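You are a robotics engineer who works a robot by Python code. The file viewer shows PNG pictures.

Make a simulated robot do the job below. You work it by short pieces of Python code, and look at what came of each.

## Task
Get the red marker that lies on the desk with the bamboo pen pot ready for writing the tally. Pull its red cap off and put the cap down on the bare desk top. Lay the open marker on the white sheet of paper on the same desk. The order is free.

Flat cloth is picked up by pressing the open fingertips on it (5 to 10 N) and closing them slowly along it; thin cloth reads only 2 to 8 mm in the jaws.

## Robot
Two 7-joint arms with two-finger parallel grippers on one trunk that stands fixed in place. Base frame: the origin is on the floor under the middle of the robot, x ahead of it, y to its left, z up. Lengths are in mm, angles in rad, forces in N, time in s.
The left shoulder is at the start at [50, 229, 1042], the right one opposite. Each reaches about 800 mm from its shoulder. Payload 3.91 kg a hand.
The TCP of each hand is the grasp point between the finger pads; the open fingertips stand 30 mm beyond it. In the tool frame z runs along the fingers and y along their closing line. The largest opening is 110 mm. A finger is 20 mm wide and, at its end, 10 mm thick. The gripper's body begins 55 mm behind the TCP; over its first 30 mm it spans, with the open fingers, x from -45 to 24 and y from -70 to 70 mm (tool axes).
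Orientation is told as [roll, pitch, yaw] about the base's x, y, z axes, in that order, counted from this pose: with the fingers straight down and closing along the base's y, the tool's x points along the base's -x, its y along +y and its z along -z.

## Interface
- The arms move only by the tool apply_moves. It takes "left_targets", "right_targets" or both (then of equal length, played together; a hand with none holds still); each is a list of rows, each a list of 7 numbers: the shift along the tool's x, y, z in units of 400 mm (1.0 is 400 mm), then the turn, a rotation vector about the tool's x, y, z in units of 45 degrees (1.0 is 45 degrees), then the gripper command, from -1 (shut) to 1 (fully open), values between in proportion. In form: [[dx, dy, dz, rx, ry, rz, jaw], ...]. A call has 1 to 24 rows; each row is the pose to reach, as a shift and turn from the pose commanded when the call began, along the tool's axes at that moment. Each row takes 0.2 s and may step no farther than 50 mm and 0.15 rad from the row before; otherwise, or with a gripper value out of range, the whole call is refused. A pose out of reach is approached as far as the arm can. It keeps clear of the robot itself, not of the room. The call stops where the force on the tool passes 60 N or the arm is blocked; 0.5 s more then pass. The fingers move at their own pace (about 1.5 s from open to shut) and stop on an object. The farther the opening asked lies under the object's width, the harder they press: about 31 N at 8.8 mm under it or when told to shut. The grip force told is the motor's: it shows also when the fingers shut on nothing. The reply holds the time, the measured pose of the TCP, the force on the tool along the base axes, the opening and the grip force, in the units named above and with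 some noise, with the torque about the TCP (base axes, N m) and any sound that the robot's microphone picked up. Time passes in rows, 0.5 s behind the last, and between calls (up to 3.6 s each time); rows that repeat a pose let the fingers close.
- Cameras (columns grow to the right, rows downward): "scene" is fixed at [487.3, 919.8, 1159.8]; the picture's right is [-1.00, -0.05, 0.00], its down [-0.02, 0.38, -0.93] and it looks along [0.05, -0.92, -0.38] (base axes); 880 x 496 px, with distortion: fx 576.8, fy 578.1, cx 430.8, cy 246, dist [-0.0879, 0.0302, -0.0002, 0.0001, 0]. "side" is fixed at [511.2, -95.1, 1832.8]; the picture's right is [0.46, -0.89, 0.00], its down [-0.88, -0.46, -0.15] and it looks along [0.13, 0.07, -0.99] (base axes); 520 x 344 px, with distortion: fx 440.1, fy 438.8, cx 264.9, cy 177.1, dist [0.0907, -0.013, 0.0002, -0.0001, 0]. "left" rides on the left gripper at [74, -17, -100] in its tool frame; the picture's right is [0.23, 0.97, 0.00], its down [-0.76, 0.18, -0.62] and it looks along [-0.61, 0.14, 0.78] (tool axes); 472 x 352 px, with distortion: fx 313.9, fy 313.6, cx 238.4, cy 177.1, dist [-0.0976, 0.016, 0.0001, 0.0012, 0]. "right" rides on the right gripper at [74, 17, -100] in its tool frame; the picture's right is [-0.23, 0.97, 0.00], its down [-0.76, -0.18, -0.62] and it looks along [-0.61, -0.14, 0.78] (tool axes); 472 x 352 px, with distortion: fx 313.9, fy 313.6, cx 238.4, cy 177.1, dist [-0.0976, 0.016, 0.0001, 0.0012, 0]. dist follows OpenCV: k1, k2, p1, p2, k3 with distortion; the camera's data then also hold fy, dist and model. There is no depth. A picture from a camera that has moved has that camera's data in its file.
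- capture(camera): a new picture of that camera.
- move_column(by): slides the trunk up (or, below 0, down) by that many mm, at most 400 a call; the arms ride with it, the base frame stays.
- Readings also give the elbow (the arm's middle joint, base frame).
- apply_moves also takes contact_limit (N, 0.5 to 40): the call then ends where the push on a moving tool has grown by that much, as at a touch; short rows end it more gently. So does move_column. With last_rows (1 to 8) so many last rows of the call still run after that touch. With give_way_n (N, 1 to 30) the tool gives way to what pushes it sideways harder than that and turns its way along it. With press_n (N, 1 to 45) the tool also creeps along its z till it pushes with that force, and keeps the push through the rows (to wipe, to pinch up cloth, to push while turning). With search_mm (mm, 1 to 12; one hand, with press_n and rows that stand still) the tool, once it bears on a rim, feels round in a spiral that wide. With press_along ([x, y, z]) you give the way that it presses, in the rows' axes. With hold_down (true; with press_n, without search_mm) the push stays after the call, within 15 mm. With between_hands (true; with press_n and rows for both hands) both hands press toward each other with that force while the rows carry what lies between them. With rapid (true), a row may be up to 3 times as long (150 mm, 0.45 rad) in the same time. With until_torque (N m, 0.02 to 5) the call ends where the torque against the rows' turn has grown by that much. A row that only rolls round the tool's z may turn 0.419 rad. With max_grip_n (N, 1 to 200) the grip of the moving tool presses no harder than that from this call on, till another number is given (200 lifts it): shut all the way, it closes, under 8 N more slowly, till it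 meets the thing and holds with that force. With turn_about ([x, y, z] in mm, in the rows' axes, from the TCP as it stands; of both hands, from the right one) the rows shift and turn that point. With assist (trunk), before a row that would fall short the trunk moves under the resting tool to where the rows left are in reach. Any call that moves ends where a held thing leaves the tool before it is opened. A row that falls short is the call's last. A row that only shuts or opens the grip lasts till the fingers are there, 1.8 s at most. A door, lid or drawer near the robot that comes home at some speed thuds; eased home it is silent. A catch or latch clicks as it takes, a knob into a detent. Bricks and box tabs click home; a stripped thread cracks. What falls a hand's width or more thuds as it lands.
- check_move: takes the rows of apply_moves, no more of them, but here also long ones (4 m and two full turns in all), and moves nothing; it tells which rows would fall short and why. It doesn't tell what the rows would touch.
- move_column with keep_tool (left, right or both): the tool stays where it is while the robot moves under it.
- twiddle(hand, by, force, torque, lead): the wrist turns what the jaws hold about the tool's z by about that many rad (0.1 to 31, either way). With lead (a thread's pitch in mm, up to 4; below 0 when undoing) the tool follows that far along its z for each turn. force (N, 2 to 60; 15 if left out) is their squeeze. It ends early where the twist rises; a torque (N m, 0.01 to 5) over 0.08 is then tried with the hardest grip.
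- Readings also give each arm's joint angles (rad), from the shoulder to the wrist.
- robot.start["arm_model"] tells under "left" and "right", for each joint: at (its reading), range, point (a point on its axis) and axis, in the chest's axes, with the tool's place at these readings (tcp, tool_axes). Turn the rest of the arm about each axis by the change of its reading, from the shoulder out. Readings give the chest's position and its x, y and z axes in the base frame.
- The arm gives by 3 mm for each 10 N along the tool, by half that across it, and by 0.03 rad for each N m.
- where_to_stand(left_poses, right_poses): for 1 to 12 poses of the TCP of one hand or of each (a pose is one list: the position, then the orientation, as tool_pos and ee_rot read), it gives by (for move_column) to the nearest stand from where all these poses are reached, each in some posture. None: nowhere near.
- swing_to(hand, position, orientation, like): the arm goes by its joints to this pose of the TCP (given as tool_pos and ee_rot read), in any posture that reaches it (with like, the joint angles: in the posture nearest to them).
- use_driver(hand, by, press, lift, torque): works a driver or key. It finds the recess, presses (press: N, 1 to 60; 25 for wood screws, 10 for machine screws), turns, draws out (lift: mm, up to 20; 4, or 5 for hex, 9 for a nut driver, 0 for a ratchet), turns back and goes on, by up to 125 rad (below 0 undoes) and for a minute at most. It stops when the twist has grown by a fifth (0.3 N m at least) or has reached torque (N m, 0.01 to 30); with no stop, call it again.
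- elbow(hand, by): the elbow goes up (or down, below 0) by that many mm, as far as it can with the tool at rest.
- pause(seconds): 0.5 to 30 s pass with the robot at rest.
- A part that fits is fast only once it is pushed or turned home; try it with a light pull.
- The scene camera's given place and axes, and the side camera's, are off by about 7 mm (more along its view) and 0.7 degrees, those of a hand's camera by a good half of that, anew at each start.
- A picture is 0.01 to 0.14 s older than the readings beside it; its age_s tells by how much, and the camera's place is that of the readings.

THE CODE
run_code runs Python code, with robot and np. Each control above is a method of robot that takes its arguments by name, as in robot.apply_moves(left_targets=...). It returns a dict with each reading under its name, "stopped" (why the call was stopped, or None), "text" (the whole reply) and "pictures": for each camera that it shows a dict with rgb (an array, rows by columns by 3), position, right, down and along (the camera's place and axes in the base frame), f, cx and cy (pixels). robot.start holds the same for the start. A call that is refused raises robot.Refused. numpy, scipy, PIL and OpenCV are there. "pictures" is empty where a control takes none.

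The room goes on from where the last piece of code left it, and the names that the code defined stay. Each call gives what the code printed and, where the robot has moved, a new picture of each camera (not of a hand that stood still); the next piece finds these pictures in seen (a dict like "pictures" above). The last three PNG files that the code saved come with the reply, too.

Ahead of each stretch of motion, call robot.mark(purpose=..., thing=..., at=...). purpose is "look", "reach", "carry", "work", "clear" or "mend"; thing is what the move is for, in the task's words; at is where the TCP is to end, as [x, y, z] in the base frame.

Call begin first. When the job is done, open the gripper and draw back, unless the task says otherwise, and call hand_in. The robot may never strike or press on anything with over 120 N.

Request:
begin()

```text
The code runs in /workdir/runs/start0.
t: 0.0
left_tool_pos: [476.7, 100.0, 1023.2]
left_ee_rot: [-0.001, 0.001, -0.001]
left_wrist_force: [0.6, 0.0, -0.9]
left_moment: [0.02, -0.02, 0.03]
left_opening: 110.1
left_finger_force: 0.1
left_joint angles: [1.784, 0.433, -1.323, 1.48, -1.398, 1.92, -2.042]
left_elbow: [333.3, 340.1, 1107.2]
right_tool_pos: [431.7, -342.7, 1033.0]
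right_ee_rot: [-0.001, 0.0, -0.002]
right_wrist_force: [0.2, 0.7, 1.1]
right_moment: [0.0, 0.01, 0.0]
right_opening: 109.9
right_finger_force: 0.2
right_joint angles: [1.854, 1.075, -1.36, 1.676, -1.374, 2.011, -2.484]
right_elbow: [206.7, -490.9, 1093.9]
trunk travel left (down, up): [-262.0, 241.0]
chest position: [-0.3, 0.3, 1042.0]
chest axes: [[1.0, 0.0, 0.0], [0.0, 1.0, 0.0], [0.0, 0.0, 1.0]]
at 0 s; pictures: scene, right, left, side
```

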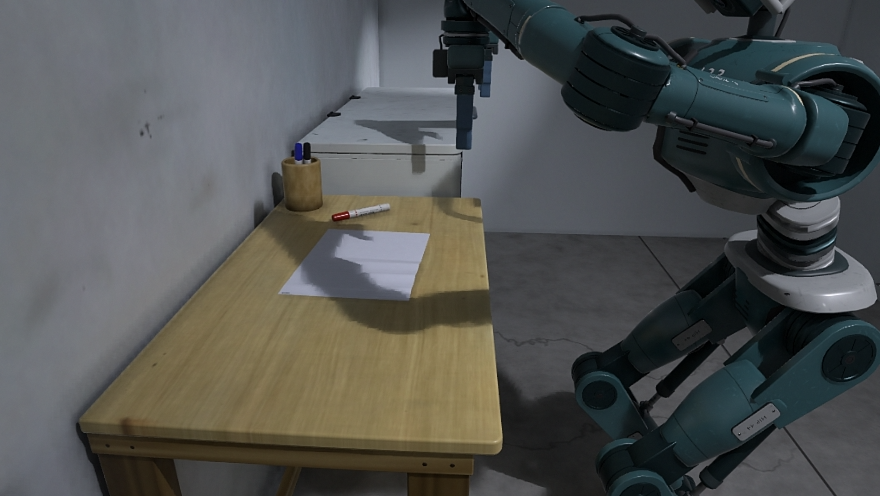

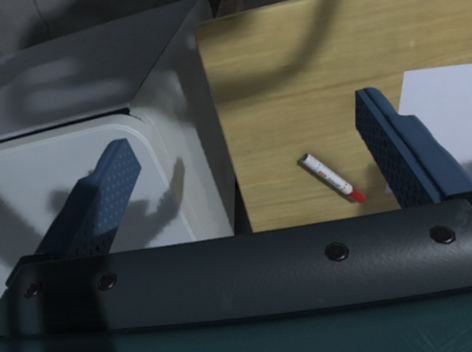

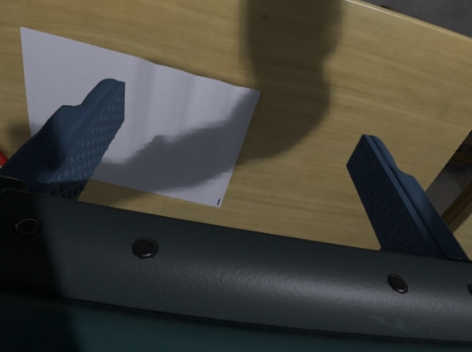

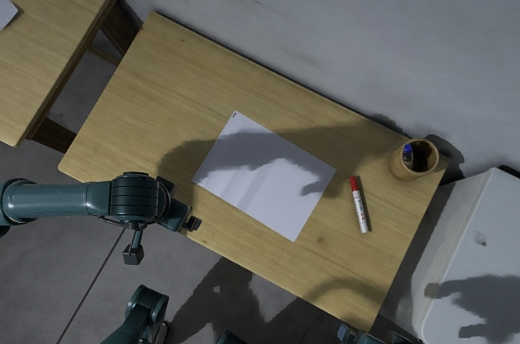

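```python
import cv2, json
from PIL import Image
S=robot.start
print(S.keys())
P=S['pictures']
for k,p in P.items():
    print(k,{a:(b if a!='rgb' else b.shape) for a,b in p.items()})
print(S['arm_model'])
def crop(p,x0,y0,x1,y1,s,name):
    im=Image.fromarray(p['rgb']).crop((x0,y0,x1,y1)).resize(((x1-x0)*s,(y1-y0)*s),Image.BICUBIC); im.save(name)
crop(P['scene'],270,130,440,250,6,'a.png')
crop(P['side'],320,130,450,250,7,'b.png')
crop(P['right'],280,130,400,220,8,'c.png')
```

```text
dict_keys(['stopped', 'text', 't', 'left_tool_pos', 'left_ee_rot', 'left_wrist_force', 'left_moment', 'left_opening', 'left_finger_force', 'left_joint angles', 'left_elbow', 'right_tool_pos', 'right_ee_rot', 'right_wrist_force', 'right_moment', 'right_opening', 'right_finger_force', 'right_joint angles', 'right_elbow', 'trunk travel left (down, up)', 'chest position', 'chest axes', 'pictures', 'arm_model'])
scene {'position': array([ 487.3,  919.8, 1159.8]), 'right': array([-0.9987, -0.0518,  0.    ]), 'down': array([-0.0196,  0.3787, -0.9253]), 'along': array([ 0.0479, -0.9241, -0.3792]), 'f': 576.8, 'cx': 430.8, 'cy': 246.0, 'fy': 578.1, 'dist': array([-0.0879,  0.0302, -0.0002,  0.0001,  0.    ]), 'model': 'radial', 'age_s': 0.101, 'rgb': (496, 880, 3)}
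right {'position': array([ 356.1, -324.8, 1133.4]), 'right': array([ 2.265e-01,  9.740e-01, -1.000e-04]), 'down': array([ 0.7613, -0.177 ,  0.6238]), 'along': array([ 0.6076, -0.1413, -0.7816]), 'f': 313.9, 'cx': 238.4, 'cy': 177.1, 'fy': 313.6, 'dist': array([-0.0976,  0.016 ,  0.0001,  0.0012,  0.    ]), 'model': 'radial', 'age_s': 0.101, 'rgb': (352, 472, 3)}
left {'position': array([ 403.6,   84.1, 1123.3]), 'right': array([-2.264e-01,  9.740e-01, -3.000e-04]), 'down': array([0.762 , 0.1774, 0.6228]), 'along': array([ 0.6067,  0.1409, -0.7823]), 'f': 313.9, 'cx': 238.4, 'cy': 177.1, 'fy': 313.6, 'dist': array([-0.0976,  0.016 ,  0.0001,  0.0012,  0.    ]), 'model': 'radial', 'age_s': 0.089, 'rgb': (352, 472, 3)}
side {'position': array([ 511.2,  -95.1, 1832.8]), 'right': array([ 0.4616, -0.8871,  0.    ]), 'down': array([-0.8777, -0.4568, -0.1452]), 'along': array([ 0.1288,  0.067 , -0.9894]), 'f': 440.1, 'cx': 264.9, 'cy': 177.1, 'fy': 438.8, 'dist': array([ 0.0907, -0.013 ,  0.0002, -0.0001,  0.    ]), 'model': 'radial', 'age_s': 0.085, 'rgb': (344, 520, 3)}
{'left': {'at': [1.78303, 0.43354, -1.32244, 1.47934, -1.39888, 1.91969, -2.04151], 'range': [[-1.15192, 2.96706], [-0.40143, 2.56563], [-2.56563, 2.56563], [0.03491, 2.51327], [-2.86234, 2.86234], [-2.00713, 2.00713], [-3.00197, 3.00197]], 'point': [[50.0, 164.6, 0.0], [50.0, 229.0, 0.0], [132.5, 268.1, 17.8], [331.9, 341.6, 65.8], [389.9, 271.2, 101.8], [476.8, 100.3, 171.6], [476.7, 100.3, 116.6]], 'axis': [[0.0, -1.0, 0.0], [-0.2106, 0.0, 0.9776], [-0.8871, -0.4201, -0.1911], [0.305, -0.223, -0.9259], [-0.4259, 0.8376, -0.3421], [0.8914, 0.4532, -0.0003], [0.0002, 0.0003, 1.0]], 'slides': [False, False, False, False, False, False, False], 'tcp': [476.7, 100.3, -18.4], 'tool_axes': [[-1.0, 0.0003, 0.0002], [0.0003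, 1.0, -0.0003], [-0.0002, -0.0003, -1.0]]}, 'right': {'at': [1.85319, 1.07565, -1.35926, 1.67499, -1.37357, 2.00992, -2.48378], 'range': [[-1.15192, 2.96706], [-0.40143, 2.56563], [-2.56563, 2.56563], [0.03491, 2.51327], [-2.86234, 2.86234], [-2.00713, 2.00713], [-3.00197, 3.00197]], 'point': [[50.0, -164.6, 0.0], [50.0, -229.0, 0.0], [92.4, -310.8, 12.3], [206.8, -492.5, 49.9], [286.2, -455.9, 94.2], [432.3, -343.0, 181.0], [432.3, -343.0, 126.0]], 'axis': [[0.0, -1.0, 0.0], [0.2786, 0.0, -0.9604], [0.4563, -0.8799, 0.1324], [-0.4499, -0.0997, 0.8875], [0.7162, 0.5534, 0.4252], [-0.6114, 0.7913, -0.0001], [0.0001, -0.0001, -1.0]], 'slides': [False, False, False, False, False, False, False], 'tcp': [432.3, -343.0, -9.0], 'tool_axes': [[-1.0, -0.0001, -0.0001], [-0.0001, 1.0, -0.0001], [0.0001, -0.0001, -1.0]]}}
at 0 s; pictures: a.png, b.png, c.png
```

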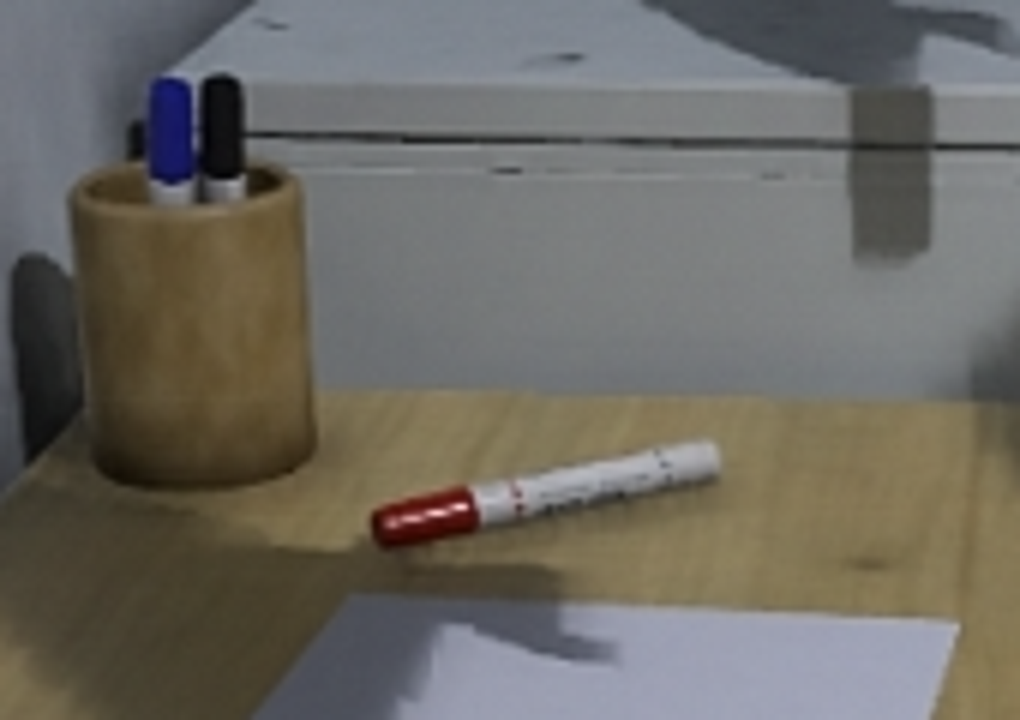

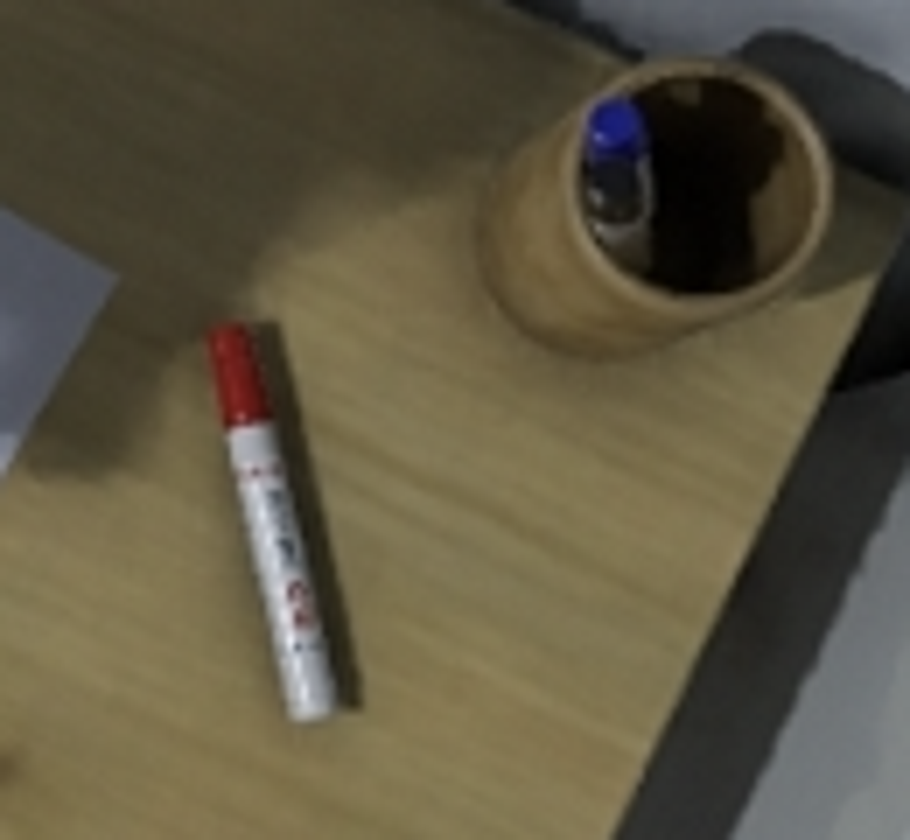

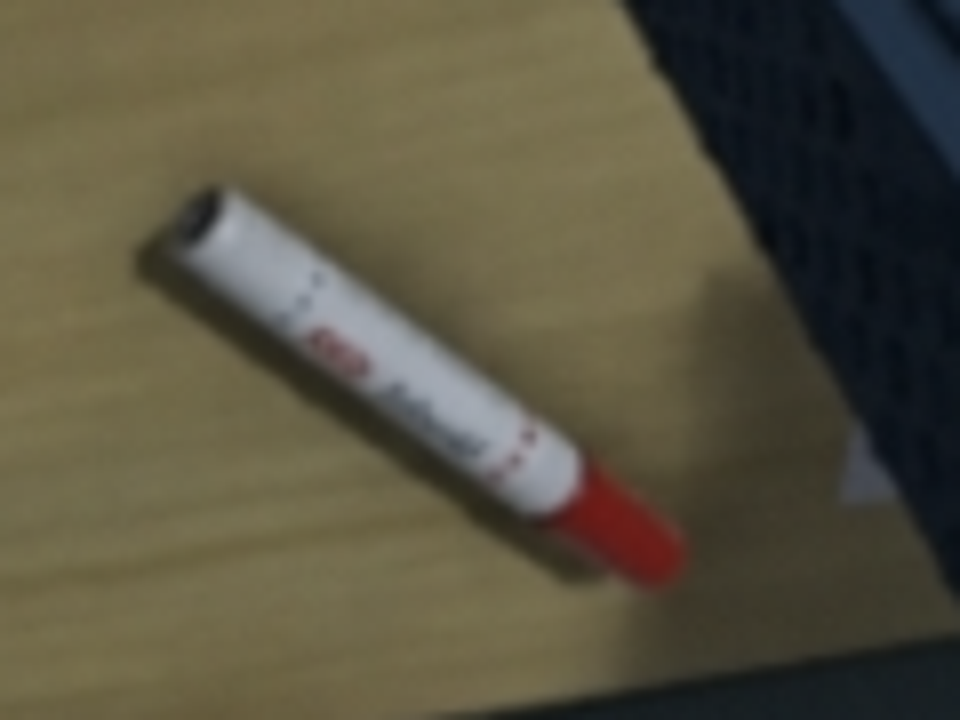

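```python
from scipy.spatial.transform import Rotation as Rot
def K(p): return np.array([[p['f'],0,p['cx']],[0,p['fy'],p['cy']],[0,0,1]])
def ray(p,uv):
    q=cv2.undistortPoints(np.array([[uv]],float),K(p),np.array(p['dist']))[0,0]
    d=q[0]*p['right']+q[1]*p['down']+p['along']; return np.array(p['position'],float),d/np.linalg.norm(d)
def proj(p,X):
    X=np.atleast_2d(X).astype(float)-p['position']; R=np.array([p['right'],p['down'],p['along']])
    return cv2.projectPoints(X@R.T,np.zeros(3),np.zeros(3),K(p),np.array(p['dist']))[0][:,0]
def tri(obs):
    A=np.zeros((3,3));b=np.zeros(3);rs=[ray(p,uv) for p,uv in obs]
    for o,d in rs:
        M=np.eye(3)-np.outer(d,d);A+=M;b+=M@o
    X=np.linalg.solve(A,b)
    return X,[round(float(np.linalg.norm(np.cross(X-o,d))),1) for o,d in rs]
def onz(p,uv,z):
    o,d=ray(p,uv);return o+d*(z-o[2])/d[2]
def c2(x0,y0,s,u,v): return (x0+(u+.5)/s-.5,y0+(v+.5)/s-.5)
np.set_printoptions(precision=1,suppress=True)
sc,sd,rc,lc=P['scene'],P['side'],P['right'],P['left']
A=lambda u,v:(sc,c2(270,130,6,u,v));B=lambda u,v:(sd,c2(320,130,7,u,v));C=lambda u,v:(rc,c2(280,130,8,u,v))
pts={'tail':[A(718,458),B(312,717),C(200,217)],'joint':[A(475,507),B(249,424),C(562,490)],'captip':[A(374,528),B(228,325),C(674,572)],
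'paperFR':[A(350,596),B(118,275),C(842,502)],
'paperNR':[A(958,624),(sd,(294,241)),(rc,(403,71)),(lc,(21,27))],
'paperNL':[(sc,(409,300)),(sd,(192,180)),(lc,(259,91))],
'paperFL':[(sc,(278,294)),(sd,(235,110)),(lc,(221,207))],
'deskNR':[(sc,(481,198)),(sd,(369,332)),(rc,(196,25))],
'deskNL':[(sc,(502,445)),(sd,(57,170))],
'deskFL':[(sc,(78,422)),(sd,(152,11))],
}
for k,o in pts.items(): print(k,*tri(o))
for z in (740,750,760):
  print(z)
  for k,o in pts.items(): print(k,[onz(p,uv,z+(9 if k in('tail','joint','captip') else 0))[:2] for p,uv in o])
```

```text
tail [ 640.9 -293.3  754.5] [2.4, 4.2, 6.0]
joint [ 721.5 -228.8  757.2] [0.8, 5.3, 5.8]
captip [ 751.2 -206.2  756.7] [2.2, 5.7, 6.6]
paperFR [ 751.6 -166.2  745.6] [2.7, 4.6, 6.4]
paperNR [ 541.2 -152.8  743.4] [5.6, 6.3, 5.8, 5.7]
paperNL [559.1 140.3 747.9] [2.9, 5.7, 7.7]
paperFL [768.2 131.5 747.3] [2.5, 6.4, 7.6]
deskNR [ 434.  -400.1  743.3] [1.9, 9.1, 10.6]
deskNL [434.8 442.1 740.3] [2.4, 2.4]
deskFL [906.2 441.4 743.2] [0.2, 0.2]
740
tail [array([ 645.5, -314.8]), array([ 643.7, -298.1]), array([ 639.2, -289.1])]
joint [array([ 726.9, -254.5]), array([ 726.2, -234.4]), array([ 724.5, -222.6])]
captip [array([ 758.9, -230.2]), array([ 754.7, -212.5]), array([ 753.7, -199. ])]
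paperFR [array([ 758.4, -185.3]), array([ 755. , -170.7]), array([ 750.7, -160.6])]
paperNR [array([ 546.9, -169.2]), array([ 545.5, -157.7]), array([ 538.2, -147.7]), array([ 536.7, -151.5])]
paperNL [array([562.9, 120.5]), array([562.8, 137.2]), array([556.5, 146.8])]
paperFL [array([774.8, 111.9]), array([772.6, 127.2]), array([770.6, 139.1])]
deskNR [array([ 435.2, -413.6]), array([ 439. , -408.7]), array([ 427.2, -392.7])]
deskNL [array([437.2, 441.8]), array([432.4, 442.4])]
deskFL [array([909.7, 437.7]), array([907.2, 442.9])]
750
tail [array([ 641.6, -284.7]), array([ 642.4, -296.2]), array([ 631.9, -290. ])]
joint [array([ 721.1, -225.9]), array([ 724.2, -233.1]), array([ 714.9, -225.3])]
captip [array([ 752.3, -202.2]), array([ 752.4, -211.4]), array([ 743.4, -202.3])]
paperFR [array([ 751.9, -159. ]), array([ 752.7, -170. ]), array([ 740.7, -164.8])]
paperNR [array([ 545.5, -143.2]), array([ 545.2, -157.1]), array([ 533.6, -152.2]), array([ 533.2, -145.3])]
paperNL [array([561.1, 139.5]), array([562.3, 135.1]), array([552.6, 145.2])]
paperFL [array([767.9, 131.2]), array([770.3, 125.2]), array([761. , 137.7])]
deskNR [array([ 436.5, -381.8]), array([ 439.6, -405.8]), array([ 425.4, -391. ])]
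deskNL [array([438.4, 453.2]), array([433.1, 437.5])]
deskFL [array([899.7, 449.2]), array([903.6, 438. ])]
760
tail [array([ 637.8, -254.7]), array([ 641.2, -294.3]), array([ 624.5, -291. ])]
joint [array([ 715.3, -197.3]), array([ 722.2, -231.8]), array([ 705.3, -227.9])]
captip [array([ 745.7, -174.2]), array([ 750.2, -210.3]), array([ 733. , -205.6])]
paperFR [array([ 745.4, -132.7]), array([ 750.5, -169.3]), array([ 730.6, -168.9])]
paperNR [array([ 544.1, -117.3]), array([ 544.9, -156.6]), array([ 529. , -156.7]), array([ 529.7, -139.2])]
paperNL [array([559.3, 158.6]), array([561.8, 133. ]), array([548.6, 143.5])]
paperFL [array([761.1, 150.4]), array([767.9, 123.2]), array([751.4, 136.3])]
deskNR [array([ 437.7, -350. ]), array([ 440.3, -402.9]), array([ 423.6, -389.3])]
deskNL [array([439.6, 464.6]), array([433.8, 432.6])]
deskFL [array([889.6, 460.7]), array([899.9, 433.1])]
at 0 s; pictures: none, as the robot has not moved
```

```python
from scipy.optimize import least_squares
def adj(p,x):
    q=dict(p);R=Rot.from_rotvec(x[3:]).as_matrix()
    q['position']=p['position']+x[:3]
    for k in('right','down','along'):q[k]=R@p[k]
    return q
cams=[sc,sd,rc,lc];sig=[(7,.012),(7,.012),(4,.007),(4,.007)]
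names=list(pts);X0=np.array([tri(pts[k])[0] for k in names])
def res(v):
    cs=v[:24].reshape(4,6);X=dict(zip(names,v[24:-1].reshape(-1,3)));z=v[-1];r=[]
    for c,s in zip(cs,sig): r+=list(c[:3]/s[0]*1.5)+list(c[3:]/s[1]*1.5)
    for k in names:
        for p,uv in pts[k]:
            i=[j for j,c in enumerate(cams) if c is p][0]
            r+=list((proj(adj(p,cs[i]),X[k])[0]-uv)/(2 if 'desk' in k else .7))
        r.append((X[k][2]-z-(9 if k in('tail','joint','captip') else 0))/(2 if 'desk' in k else .5))
    return np.array(r)
o=least_squares(res,np.r_[np.zeros(24),X0.ravel(),745],x_scale='jac')
cov=np.linalg.inv(o.jac.T@o.jac)
print('z',o.x[-1],np.sqrt(cov[-1,-1]),o.cost)
XX=dict(zip(names,o.x[24:-1].reshape(-1,3)));print(XX)
for a,b in(('paperFR','paperNR'),('paperNR','paperNL'),('paperNL','paperFL'),('paperFL','paperFR'),('tail','joint'),('joint','captip')):print(a,b,np.linalg.norm(XX[a]-XX[b]))
CS=o.x[:24].reshape(4,6)
R0=np.diag([-1.,1,-1])
def e2R(e): return Rot.from_euler('xyz',e).as_matrix()@R0
def R2e(R): return Rot.from_matrix(R@R0).as_euler('xyz')
def Rg(head,tilt):
    h,t=np.radians([head,tilt]);m=np.array([np.cos(h),np.sin(h),0]);Z=np.array([0,0,1.])
    z=m*np.sin(t)-Z*np.cos(t);x=m*np.cos(t)+Z*np.sin(t);return np.c_[x,np.cross(z,x),z]
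m=XX['captip']-XX['tail'];m[2]=0;m/=np.linalg.norm(m);head=np.degrees(np.arctan2(m[1],m[0]));print('head',head)
G=XX['tail']+35*m
def pose(G,R): return list(G-27*R[:,2])+list(R2e(R))
print(robot.where_to_stand(right_poses=[pose(G,Rg(head,30)),pose(np.array([600,-45,830]),Rg(90,30)),pose(np.array([625,-45,755]),Rg(90,30))],
  left_poses=[pose(np.array([600,40,830]),Rg(-90,30)),pose(np.array([600,100,830]),Rg(-90,30)),pose(np.array([580,220,755]),Rg(-90,30))])['text'])
print('cabinet',tri([(sc,(298,141)),(sd,(495,168))]),'pot',tri([A(187,185),B(702,183)]))
crop(sc,400,0,560,170,5,'a.png');crop(sd,90,150,230,280,6,'b.png')
```

```text
z 750.5579138241775 2.953203387056953 12.778064767705644
{'tail': array([ 631.9, -288.3,  759.5]), 'joint': array([ 713. , -224.6,  759.8]), 'captip': array([ 742.5, -201.9,  759.7]), 'paperFR': array([ 742.3, -162.6,  750.3]), 'paperNR': array([ 534.7, -149.7,  750.2]), 'paperNL': array([552.8, 141.2, 750.7]), 'paperFL': array([759.8, 132.9, 750.7]), 'deskNR': array([ 426. , -390.7,  750.4]), 'deskNL': array([429.9, 451.3, 749.5]), 'deskFL': array([893.5, 448.3, 749.7])}
paperFR paperNR 207.9620739930157
paperNR paperNL 291.44411220581
paperNL paperFL 207.133705006194
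paperFL paperFR 296.01355669262614
tail joint 103.06903396855313
joint captip 37.249023642261776
head 38.01519599956122
by: -100.0
cabinet (array([ 887.1, -465.8,  863.5]), [0.1, 0.1]) pot (array([ 841.6, -314.7,  852.4]), [0.8, 0.8])
at 0 s; pictures: scene, side, a.png, b.png
```

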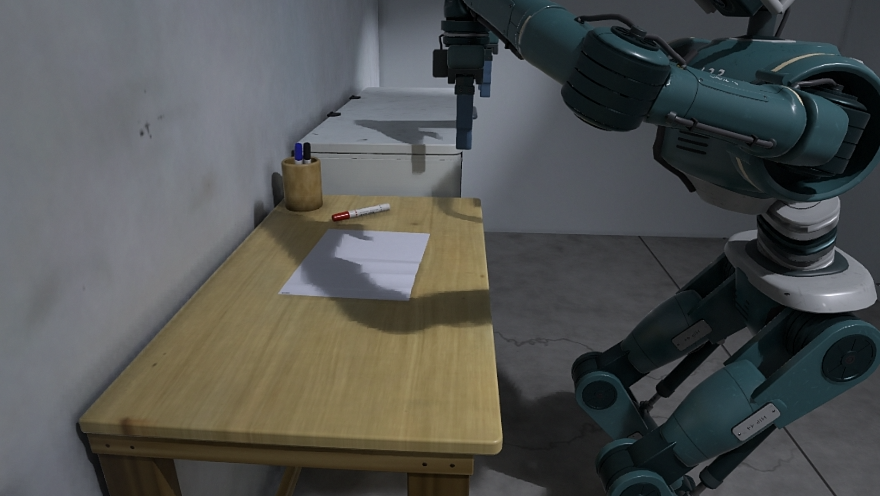

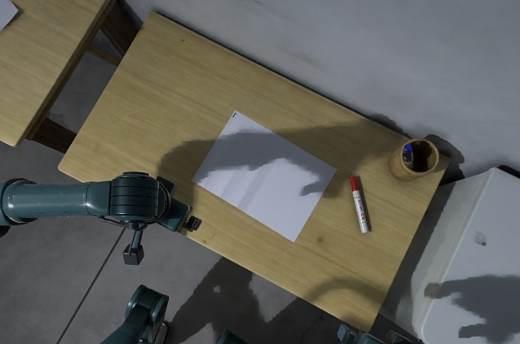

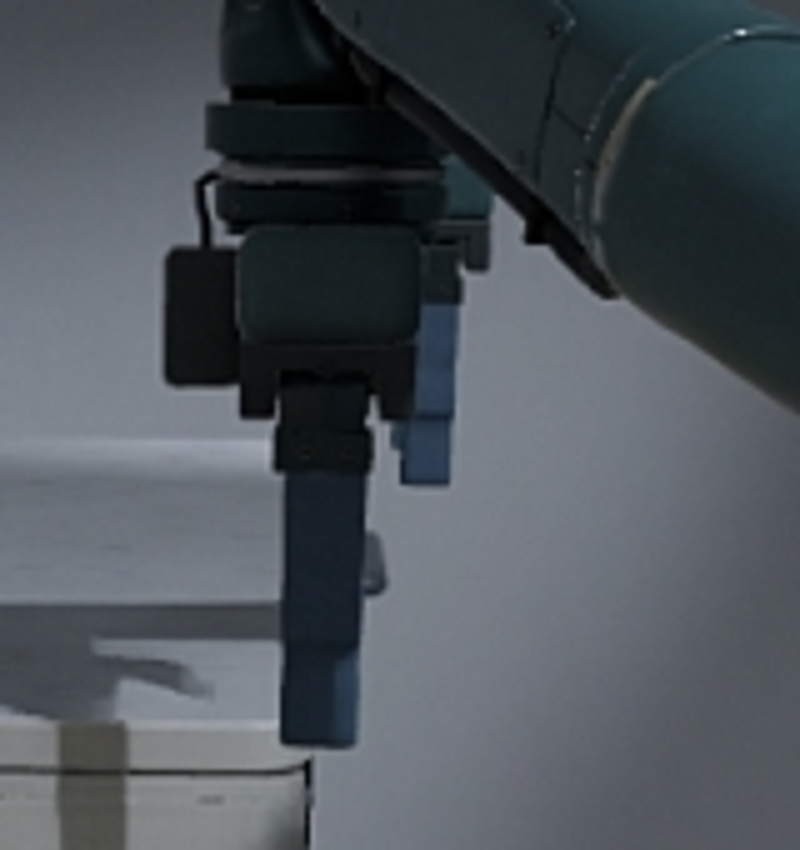

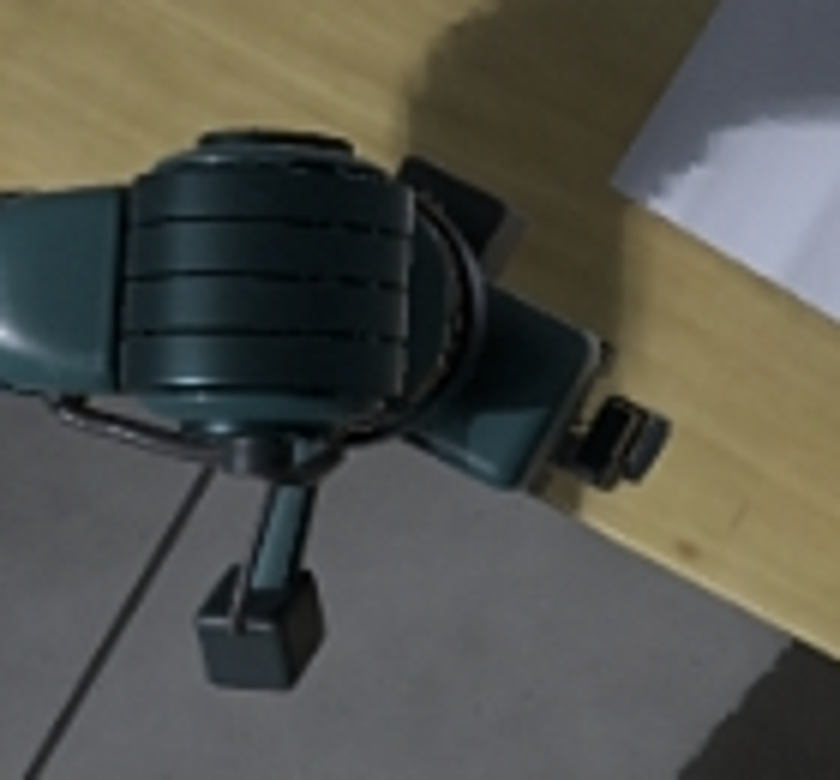

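```python
AM=S['arm_model']
def fk(h,q):
    M=AM[h];R=np.eye(3);t=np.zeros(3);ps=[]
    for a,p,q0,qi in zip(M['axis'],M['point'],M['at'],q):
        p=np.array(p);ps.append(R@p+t)
        Ri=Rot.from_rotvec(np.array(a)*(qi-q0)).as_matrix();t=t+R@(p-Ri@p);R=R@Ri
    return R@np.array(M['tcp'])+t,R@np.array(M['tool_axes']).T,ps
for q4 in(.035,.3,.5,.7):
    q=list(AM['right']['at']);q[3]=q4;ps=fk('right',q)[2];print(q4,np.linalg.norm(ps[5]-ps[1]))
for n,h,g,R in[('pick','right',G,Rg(head,30)),('ho','right',[600,-45,830],Rg(90,30)),('lay','right',[625,-45,759],Rg(90,30)),('lay2','right',[610,-45,759],Rg(90,30)),('lay3','right',[630,-55,759],Rg(70,30)),('lho','left',[600,40,830],Rg(-90,30)),('lho','left',[580,40,830],Rg(-90,30)),('cap','left',[580,220,759],Rg(-90,30))]:
    g=np.array(g,float);w=g-217*R[:,2]
    print(n,np.linalg.norm(w-[50,229 if h=='left' else -229,1042]),robot.where_to_stand(**{h+'_poses':[pose(g,R)]})['text'])
cmd={h:(np.array(S[h+'_tool_pos'],float),e2R(S[h+'_ee_rot'])) for h in('left','right')}
def jaw(mm): return mm/55-1
def rows(h,path,start=None):
    p0,Rs=start or cmd[h]
    return [[float(v) for v in np.r_[Rs.T@(p-p0)/400,Rot.from_matrix(Rs.T@R).as_rotvec()/(np.pi/4),j]] for p,R,j in path]
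def steps(h,path):
    p0,Rs=cmd[h];o=[]
    for p,R,j in path:
        o.append((np.linalg.norm(p-p0),Rot.from_matrix(Rs.T@R).magnitude()));p0,Rs=p,R
    return np.max(o,0).tolist()
def prof(n,k=2):
    w=np.ones(n)
    for i in range(k): w[i]=w[-1-i]=(i+1)/(k+1)
    return np.cumsum(w)/w.sum()
Rp=Rg(head,30);pre=G-27*Rp[:,2]+[0,0,55]
p0=cmd['right'][0]
path1=[]
for s in prof(22):
    p=p0+(pre-p0)*s;p[2]=p0[2]+(pre[2]-p0[2])*s**1.5
    path1.append((p,Rg(180+(head-180)*s,30*s),jaw(110-60*min(1,s*1.3))))
print(steps('right',path1));print(robot.check_move(right_targets=rows('right',path1))['text'])
```

```text
0.035 610.5991083686908
0.3 609.1242447270955
0.5 600.9339047836683
0.7 586.7409236927137
pick 542.6630279320257 by: -100.0
ho 555.6795251299092 by: 0.0
lay 587.6768056137554 by: -100.0
lay2 573.0087502441718 by: -100.0
lay3 555.841217113111 by: -100.0
lho 556.3809258490098 by: 0.0
lho 536.6187982624177 by: 0.0
cap 547.5755909976153 by: -100.0
[18.094096251913253, 0.1266372371494549]
every row is in reach
at 0 s; pictures: scene, side
```

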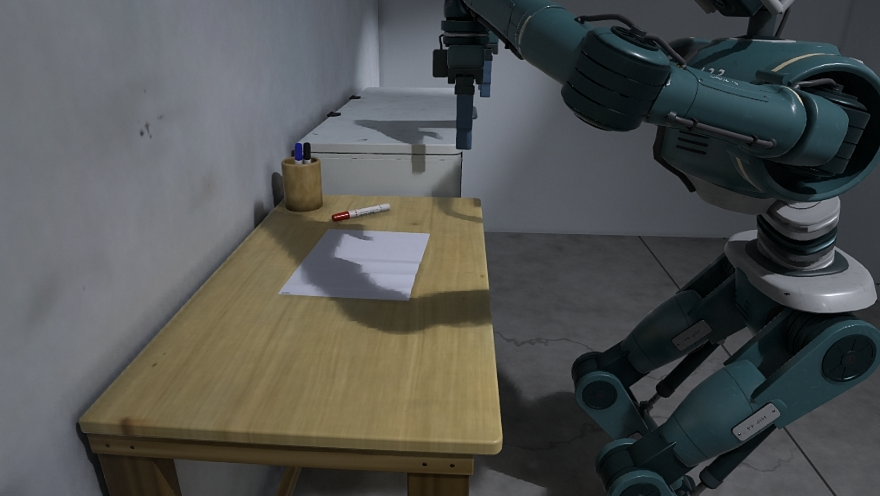

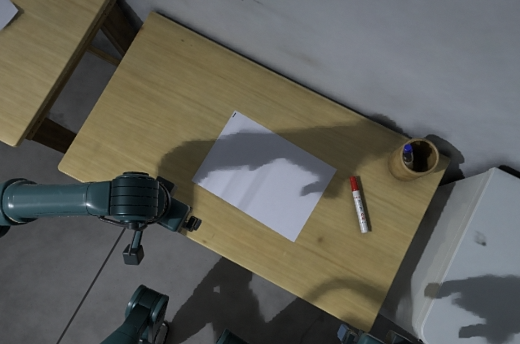

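```python
def T(g,R,j=0): return (np.array(g,float)-27*R[:,2],R,j)
pp=path1[1::2]+[T(G+[0,0,20],Rp),T(G,Rp),T(G-[0,0,6],Rp),T(G+[0,0,60],Rp),T([600,-45,830],Rg(90,30)),T([630,-55,800],Rg(75,30)),T([630,-55,755],Rg(75,30))]
print(robot.check_move(right_targets=rows('right',pp))['text'])
pl=[T([540,110,930],Rg(225,15)),T([600,60,880],Rg(270,30)),T([600,40,830],Rg(270,30)),T([600,110,830],Rg(270,30)),T([580,220,800],Rg(270,30)),T([580,220,755],Rg(270,30))]
print(robot.check_move(left_targets=rows('left',pl))['text'])
pr=[path1[10],path1[-1]]+[T([600,-45,830],Rg(90,30))]*3
pl2=[cmd['left']+(1,)]*2+pl[:3]
print(robot.check_move(left_targets=rows('left',pl2),right_targets=rows('right',pr))['text'])
```

```text
every row is in reach
every row is in reach
every row is in reach
at 0 s; pictures: scene, side
```

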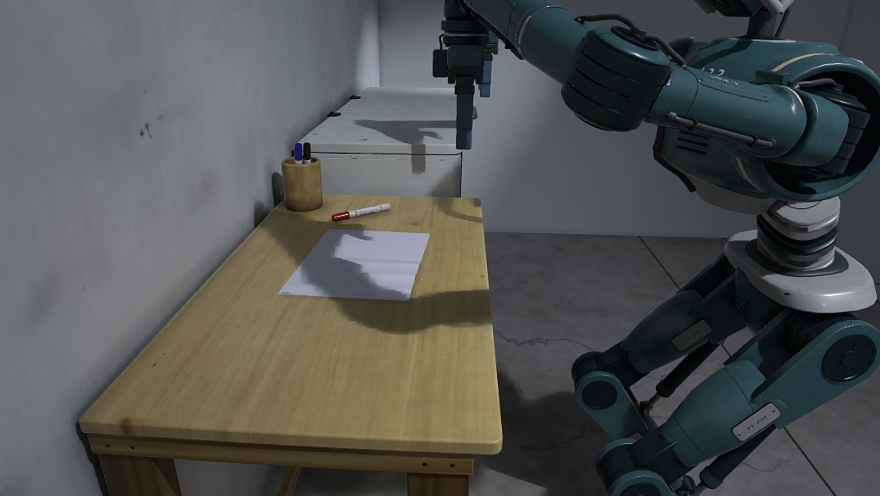

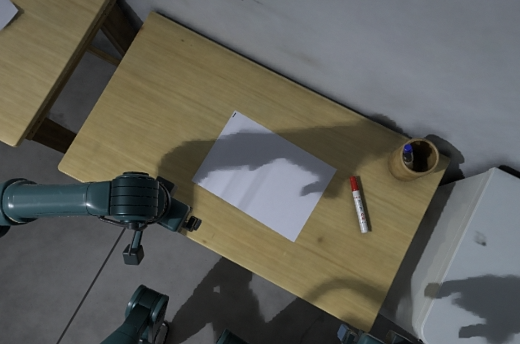

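```python
def go(left=None,right=None,**kw):
    a={}
    if left:a['left_targets']=rows('left',left)
    if right:a['right_targets']=rows('right',right)
    r=robot.apply_moves(**a,**kw)
    for h,p in(('left',left),('right',right)):
        if p: cmd[h]=(np.array(r[h+'_tool_pos'],float),p[-1][1]) if r['stopped'] else (np.array(p[-1][0],float),p[-1][1])
    print(r['stopped']);print(r['text'])
    for h in cmd:print('cmd',h,cmd[h][0],np.round(R2e(cmd[h][1]),3).tolist())
    return r
robot.mark(purpose='reach',thing='red marker',at=[float(v) for v in G-27*Rp[:,2]])
r=go(right=path1)
```

```text
None
t: 4.8
left_tool_pos: [476.8, 99.9, 1023.2]
left_ee_rot: [-0.001, 0.001, -0.001]
left_wrist_force: [0.2, 0.3, 0.2]
left_moment: [-0.01, 0.01, -0.02]
left_opening: 110.1
left_finger_force: 0.1
left_joint angles: [1.782, 0.435, -1.323, 1.48, -1.4, 1.92, -2.042]
left_elbow: [333.3, 340.1, 1107.2]
right_tool_pos: [649.7, -273.8, 837.5]
right_ee_rot: [-0.005, 0.526, -2.482]
right_wrist_force: [-0.9, 0.7, 0.2]
right_moment: [-0.01, 0.02, 0.0]
right_opening: 51.1
right_finger_force: 0.1
right_joint angles: [1.613, 0.742, -1.792, 1.129, -1.274, 0.911, -0.363]
right_elbow: [292.5, -426.4, 1049.4]
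right joints allow a turn about the tool's z of: [3.491, -2.618]
trunk travel left (down, up): [-262.0, 241.0]
chest position: [-0.2, 0.3, 1042.3]
chest axes: [[1.0, 0.0, -0.0001], [0.0, 1.0, 0.0], [0.0001, 0.0, 1.0]]
cmd left [ 476.7  100.  1023.2] [-0.001, 0.001, -0.001]
cmd right [ 648.9 -275.   837.9] [0.0, 0.524, -2.478]
at 5 s; pictures: scene, right, side
```

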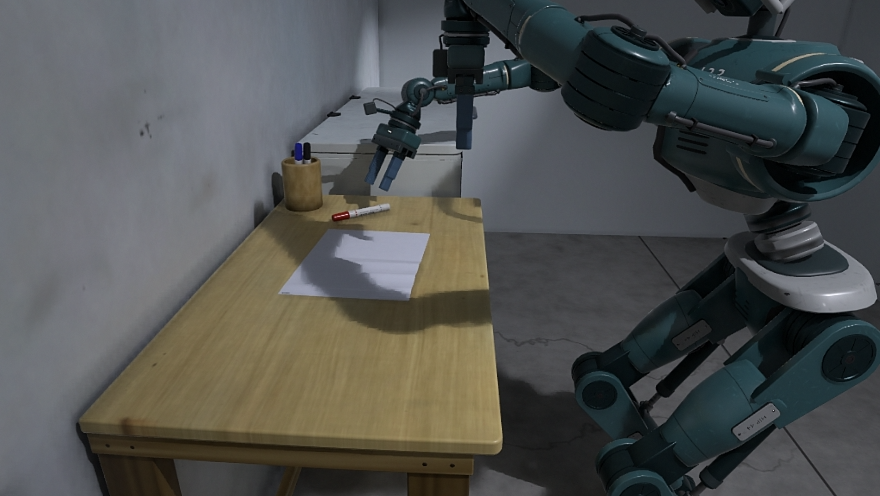

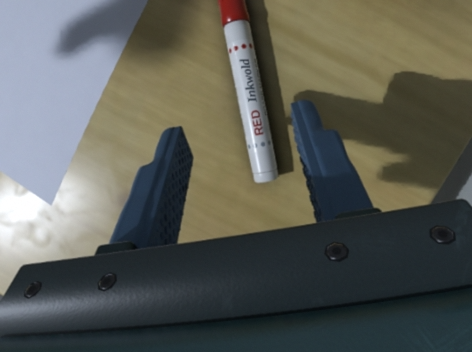

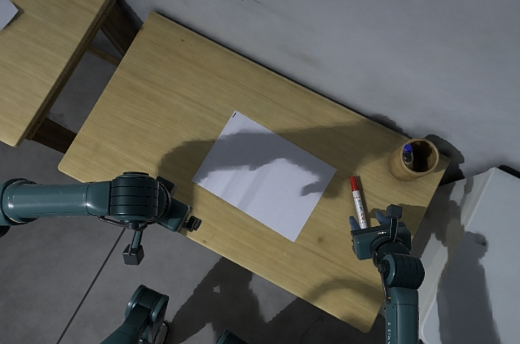

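```python
P1=dict(seen);r1=r;rc1=P1['right']
def tp(r,h): return np.array(r[h+'_tool_pos'],float),e2R(r[h+'_ee_rot'])
def over(p,X,box,s,name):
    x0,y0,x1,y1=box
    im=np.array(Image.fromarray(p['rgb']).crop(box).resize(((x1-x0)*s,(y1-y0)*s),Image.BICUBIC))
    im=(255*(im/255.)**.7).astype(np.uint8)
    if len(X):
      for u,v in proj(p,np.array(X)): cv2.circle(im,(int((u-x0+.5)*s),int((v-y0+.5)*s)),3,(0,255,0),-1)
    Image.fromarray(im).save(name)
def tips(r,h):
    p,R=tp(r,h);w=r[h+'_opening']/2
    return [p+R@[x,y,30] for x in(10,-10) for y in(-w,w)]
over(rc1,tips(r1,'right')+[XX['tail'],XX['joint']],(140,0,350,210),5,'a.png')
over(rc,tips(S,'right'),(90,70,400,190),4,'b.png')
over(adj(P1['scene'],CS[0]),tips(r1,'right')+[XX['tail'],XX['joint']],(320,140,430,230),9,'c.png')
```

```text
at 5 s; pictures: a.png, b.png, c.png
```

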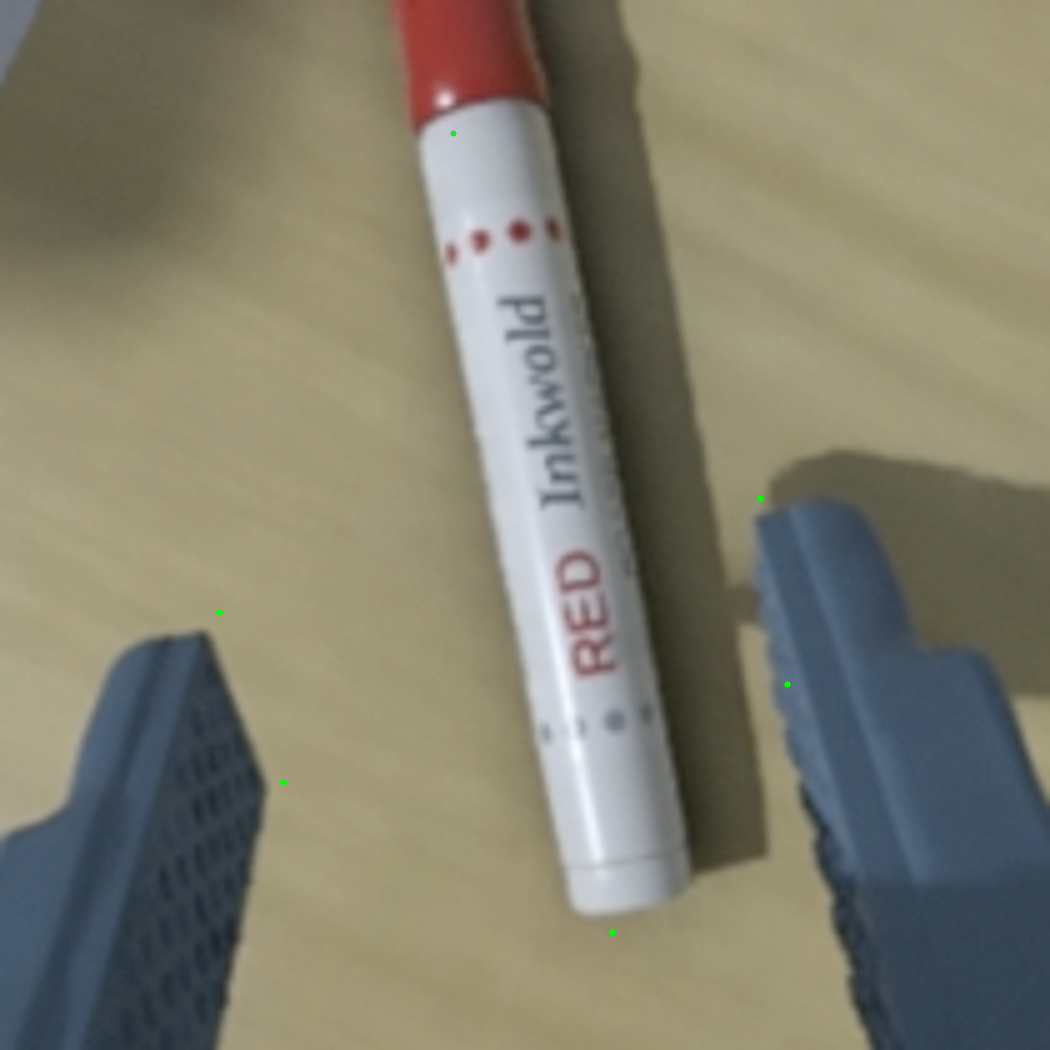

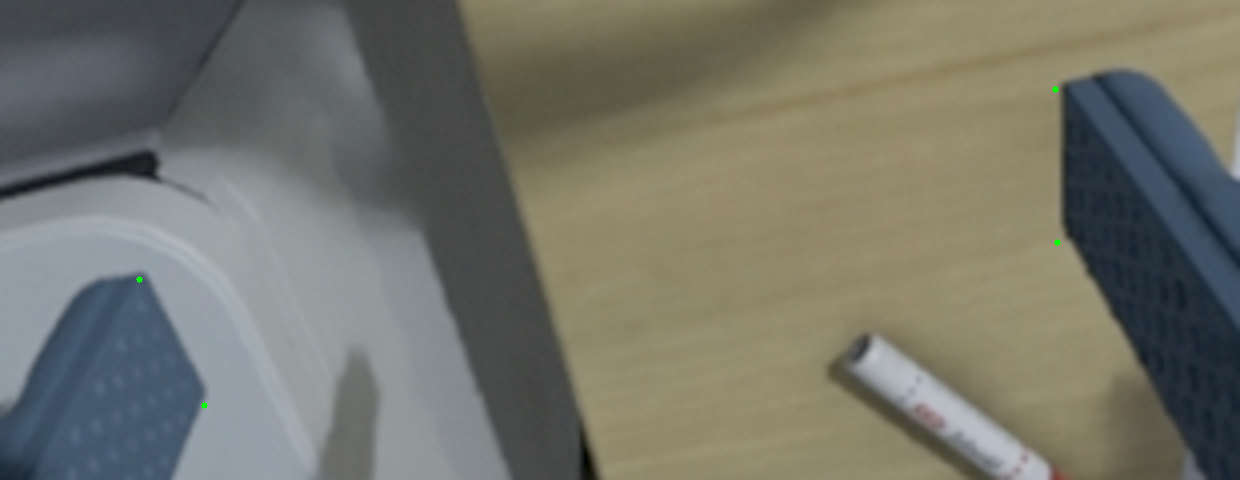

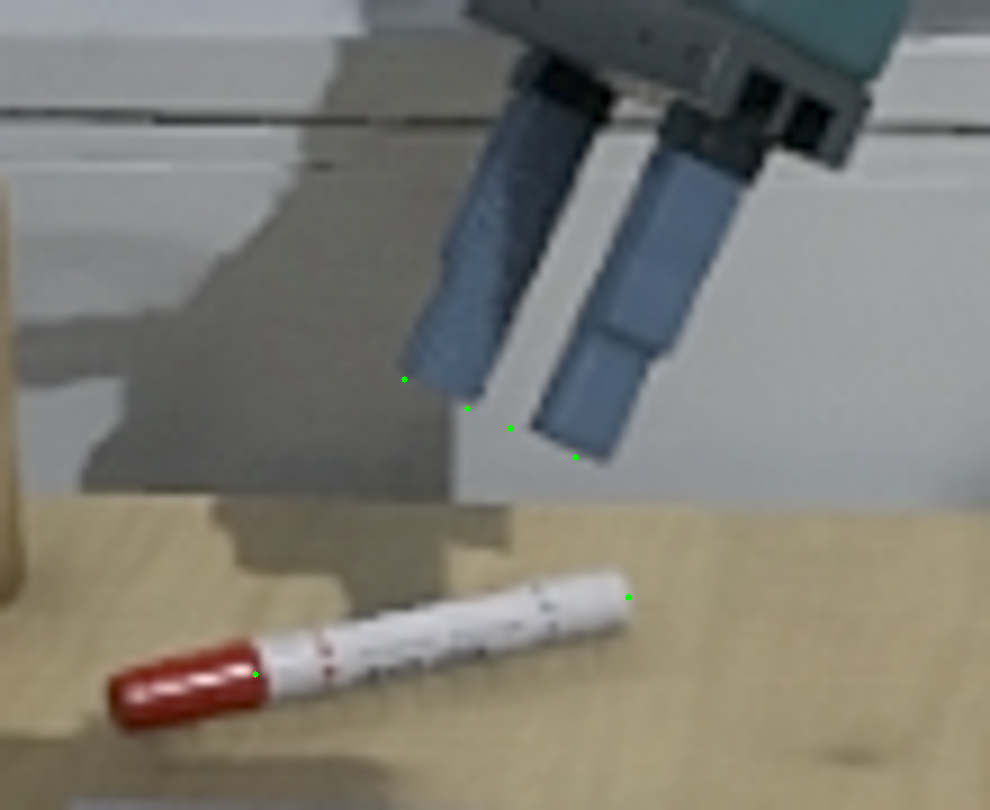

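```python
D=lambda u,v:(rc1,c2(140,0,5,u,v))
print(tri([D(484,118),C(562,490)]),tri([D(632,897),C(200,217)]),tri([(rc1,(51,206)),(rc,(403,71))]))
for z in(755,759,763):
    j=onz(*D(484,118),z);t=onz(*D(632,897),z);d=j-t
    print(z,j,t,np.linalg.norm(d),np.degrees(np.arctan2(d[1],d[0])),'dia',np.linalg.norm(onz(*D(490,515),z)-onz(*D(619,490),z)),'cap',np.linalg.norm(onz(*D(414,128),z)-onz(*D(549,102),z)))
print(rc1['position'],tp(r1,'right')[0]+tp(r1,'right')[1]@[74,17,-100])
```

```text
(array([ 717. , -225.6,  756.5]), [0.9, 0.9]) (array([ 636.3, -289.1,  753. ]), [0.3, 0.3]) (array([ 536.1, -148.9,  745.4]), [1.1, 1.1])
755 [ 717.4 -226.1  755. ] [ 636.5 -288.7  755. ] 102.21951009261217 37.746383350024814 dia 16.993490798935042 cap 17.528995499684275
759 [ 716.4 -227.1  759. ] [ 637.2 -288.5  759. ] 100.24042954870879 37.74638335002481 dia 16.664478392372825 cap 17.189615141510245
763 [ 715.5 -228.2  763. ] [ 637.8 -288.3  763. ] 98.2613490048054 37.74638335002479 dia 16.335465985810725 cap 16.85023478333637
[ 669.8 -278.9  961.6] [ 671.4 -279.2  961.1]
at 5 s; pictures: none, as the robot has not moved
```

```python
G=np.array([663.7,-268.8,755.]);tg=G-27*Rp[:,2];print(tg)
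p0=cmd['right'][0];path=[]
zs=list(np.linspace(p0[2],786,12)[1:])+list(np.arange(784.5,774,-1.5))
for i,z in enumerate(zs):
    s=min(1,(i+1)/7);p=p0+(tg-p0)*s;p[2]=z;path.append((p,Rp,jaw(50-14*s)))
r=go(right=path,contact_limit=3)
```

```text
[ 653.1 -277.1  778.4]
stopped in row 17 (right hand): the force on the tool changed by as much as was asked; the commanded pose now lies on the row's line, as far along as the tool got
t: 8.7
left_tool_pos: [476.7, 99.9, 1023.1]
left_ee_rot: [-0.001, 0.001, -0.001]
left_wrist_force: [-0.8, 0.4, 0.2]
left_moment: [0.01, 0.01, -0.01]
left_opening: 110.1
left_finger_force: 0.0
left_joint angles: [1.782, 0.435, -1.323, 1.482, -1.4, 1.918, -2.04]
left_elbow: [334.1, 342.1, 1106.7]
right_tool_pos: [653.7, -277.2, 780.7]
right_ee_rot: [0.002, 0.521, -2.478]
right_wrist_force: [0.1, 0.8, 1.1]
right_moment: [-0.01, -0.01, -0.04]
right_opening: 37.5
right_finger_force: 0.0
right_joint angles: [1.513, 0.696, -1.82, 1.049, -1.248, 0.813, -0.429]
right_elbow: [298.4, -414.2, 1024.3]
right joints allow a turn about the tool's z of: [3.665, -2.618]
trunk travel left (down, up): [-261.0, 242.0]
chest position: [-0.9, 0.8, 1043.1]
chest axes: [[1.0, 0.0, 0.0], [0.0, 1.0, 0.0], [0.0, 0.0, 1.0]]
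stopped in row 17 (right hand): the force on the tool changed by as much as was asked; the commanded pose now lies on the row's line, as far along as the tool got
cmd left [ 476.7  100.  1023.2] [-0.001, 0.001, -0.001]
cmd right [ 653.7 -277.2  780.7] [0.0, 0.524, -2.478]
at 9 s; pictures: scene, right, side
```

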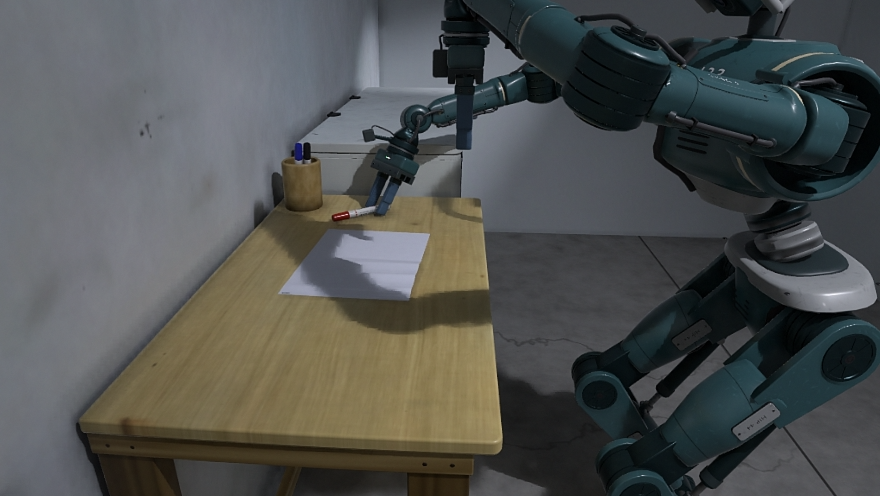

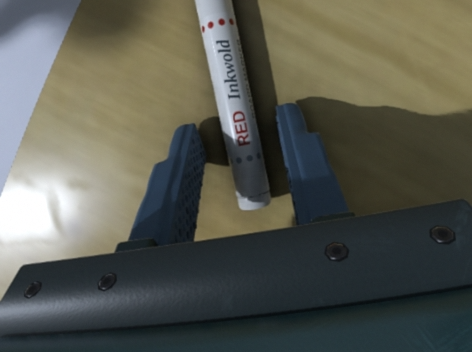

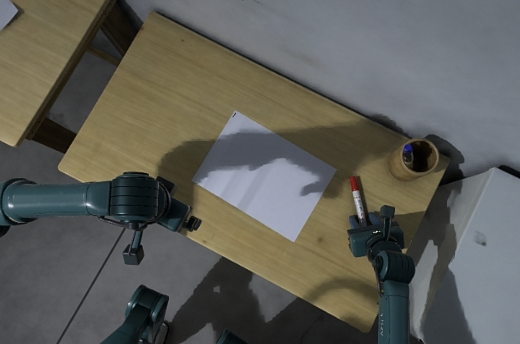

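```python
P2=dict(seen);r2=r
p=cmd['right'][0]+[0,0,.6]
r=go(right=[(p,Rp,-1)])
r3=r
assert 12<r['right_opening']<19 and not r['stopped']
RR=Rg(90,30);RL=Rg(270,30)
GR=np.array([600,-45,825.]);tR=GR-27*RR[:,2]
GL=np.array([600,39,825.]);tL=GL-(24+40)*RL[:,2]
pr0=cmd['right'][0];pl0=cmd['left'][0];pr=[];pl=[]
n=20
sr=np.r_[0,0,prof(n-2,3)]
for i,s in enumerate(prof(n)):
    p=pr0+(tR-pr0)*sr[i];p[2]=pr0[2]+(tR[2]-pr0[2])*np.sin(min(1,(i+1)/10)*np.pi/2)
    pr.append((p,Rg(head+(90-head)*sr[i],30),-1))
    pl.append((pl0+(tL-pl0)*s,Rg(180+90*s,30*s),jaw(110-70*min(1,1.3*s))))
print(steps('right',pr),steps('left',pl))
c=robot.check_move(left_targets=rows('left',pl),right_targets=rows('right',pr))['text'];print(c)
assert 'every row' in c
robot.mark(purpose='carry',thing='red marker',at=[float(v) for v in tR])
r=go(left=pl,right=pr)
```

```text
None
t: 9.4
left_tool_pos: [476.7, 100.0, 1023.2]
left_ee_rot: [-0.001, 0.001, -0.001]
left_wrist_force: [-0.3, 0.3, -0.6]
left_moment: [-0.01, -0.01, 0.0]
left_opening: 110.1
left_finger_force: 0.1
left_joint angles: [1.782, 0.435, -1.323, 1.482, -1.4, 1.918, -2.04]
left_elbow: [334.1, 342.1, 1106.7]
right_tool_pos: [653.6, -277.2, 780.7]
right_ee_rot: [0.002, 0.521, -2.478]
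right_wrist_force: [0.1, 0.5, -0.8]
right_moment: [0.01, 0.01, -0.02]
right_opening: 15.0
right_finger_force: 30.7
right_joint angles: [1.515, 0.696, -1.82, 1.049, -1.248, 0.813, -0.429]
right_elbow: [298.4, -414.2, 1024.3]
right joints allow a turn about the tool's z of: [3.665, -2.618]
trunk travel left (down, up): [-261.0, 242.0]
chest position: [-0.9, 0.8, 1043.1]
chest axes: [[1.0, 0.0, 0.0], [0.0, 1.0, 0.0], [0.0, 0.0, 1.0]]
cmd left [ 476.7  100.  1023.2] [-0.001, 0.001, -0.001]
cmd right [ 653.7 -277.2  781.3] [0.0, 0.524, -2.478]
[16.496342410391826, 0.060487066054105254] [10.60346028952703, 0.09198400909349422]
every row is in reach
None
t: 13.9
left_tool_pos: [600.4, 71.7, 880.4]
left_ee_rot: [-0.001, 0.523, 1.574]
left_wrist_force: [0.4, -0.2, 0.5]
left_moment: [0.02, -0.01, 0.02]
left_opening: 39.8
left_finger_force: 0.1
left_joint angles: [1.564, 0.384, -1.545, 1.009, -1.154, 1.288, -1.002]
left_elbow: [345.0, 326.2, 1039.9]
right_tool_pos: [598.8, -58.5, 849.7]
right_ee_rot: [-0.002, 0.527, -1.572]
right_wrist_force: [0.2, -0.7, -0.5]
right_moment: [-0.03, -0.03, 0.01]
right_opening: 15.0
right_finger_force: 30.8
right_joint angles: [1.548, 0.354, -1.634, 1.0, -1.107, 1.199, -1.023]
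right_elbow: [346.4, -319.1, 1034.4]
left joints allow a turn about the tool's z of: [1.92, -4.189]
right joints allow a turn about the tool's z of: [4.363, -1.92]
trunk travel left (down, up): [-261.0, 242.0]
chest position: [-0.9, 0.8, 1042.7]
chest axes: [[1.0, 0.0, 0.0], [0.0, 1.0, 0.0001], [0.0, -0.0001, 1.0]]
cmd left [600.   71.  880.4] [-0.0, 0.524, 1.571]
cmd right [600.  -58.5 848.4] [0.0, 0.524, -1.571]
at 14 s; pictures: scene, right, left, side
```

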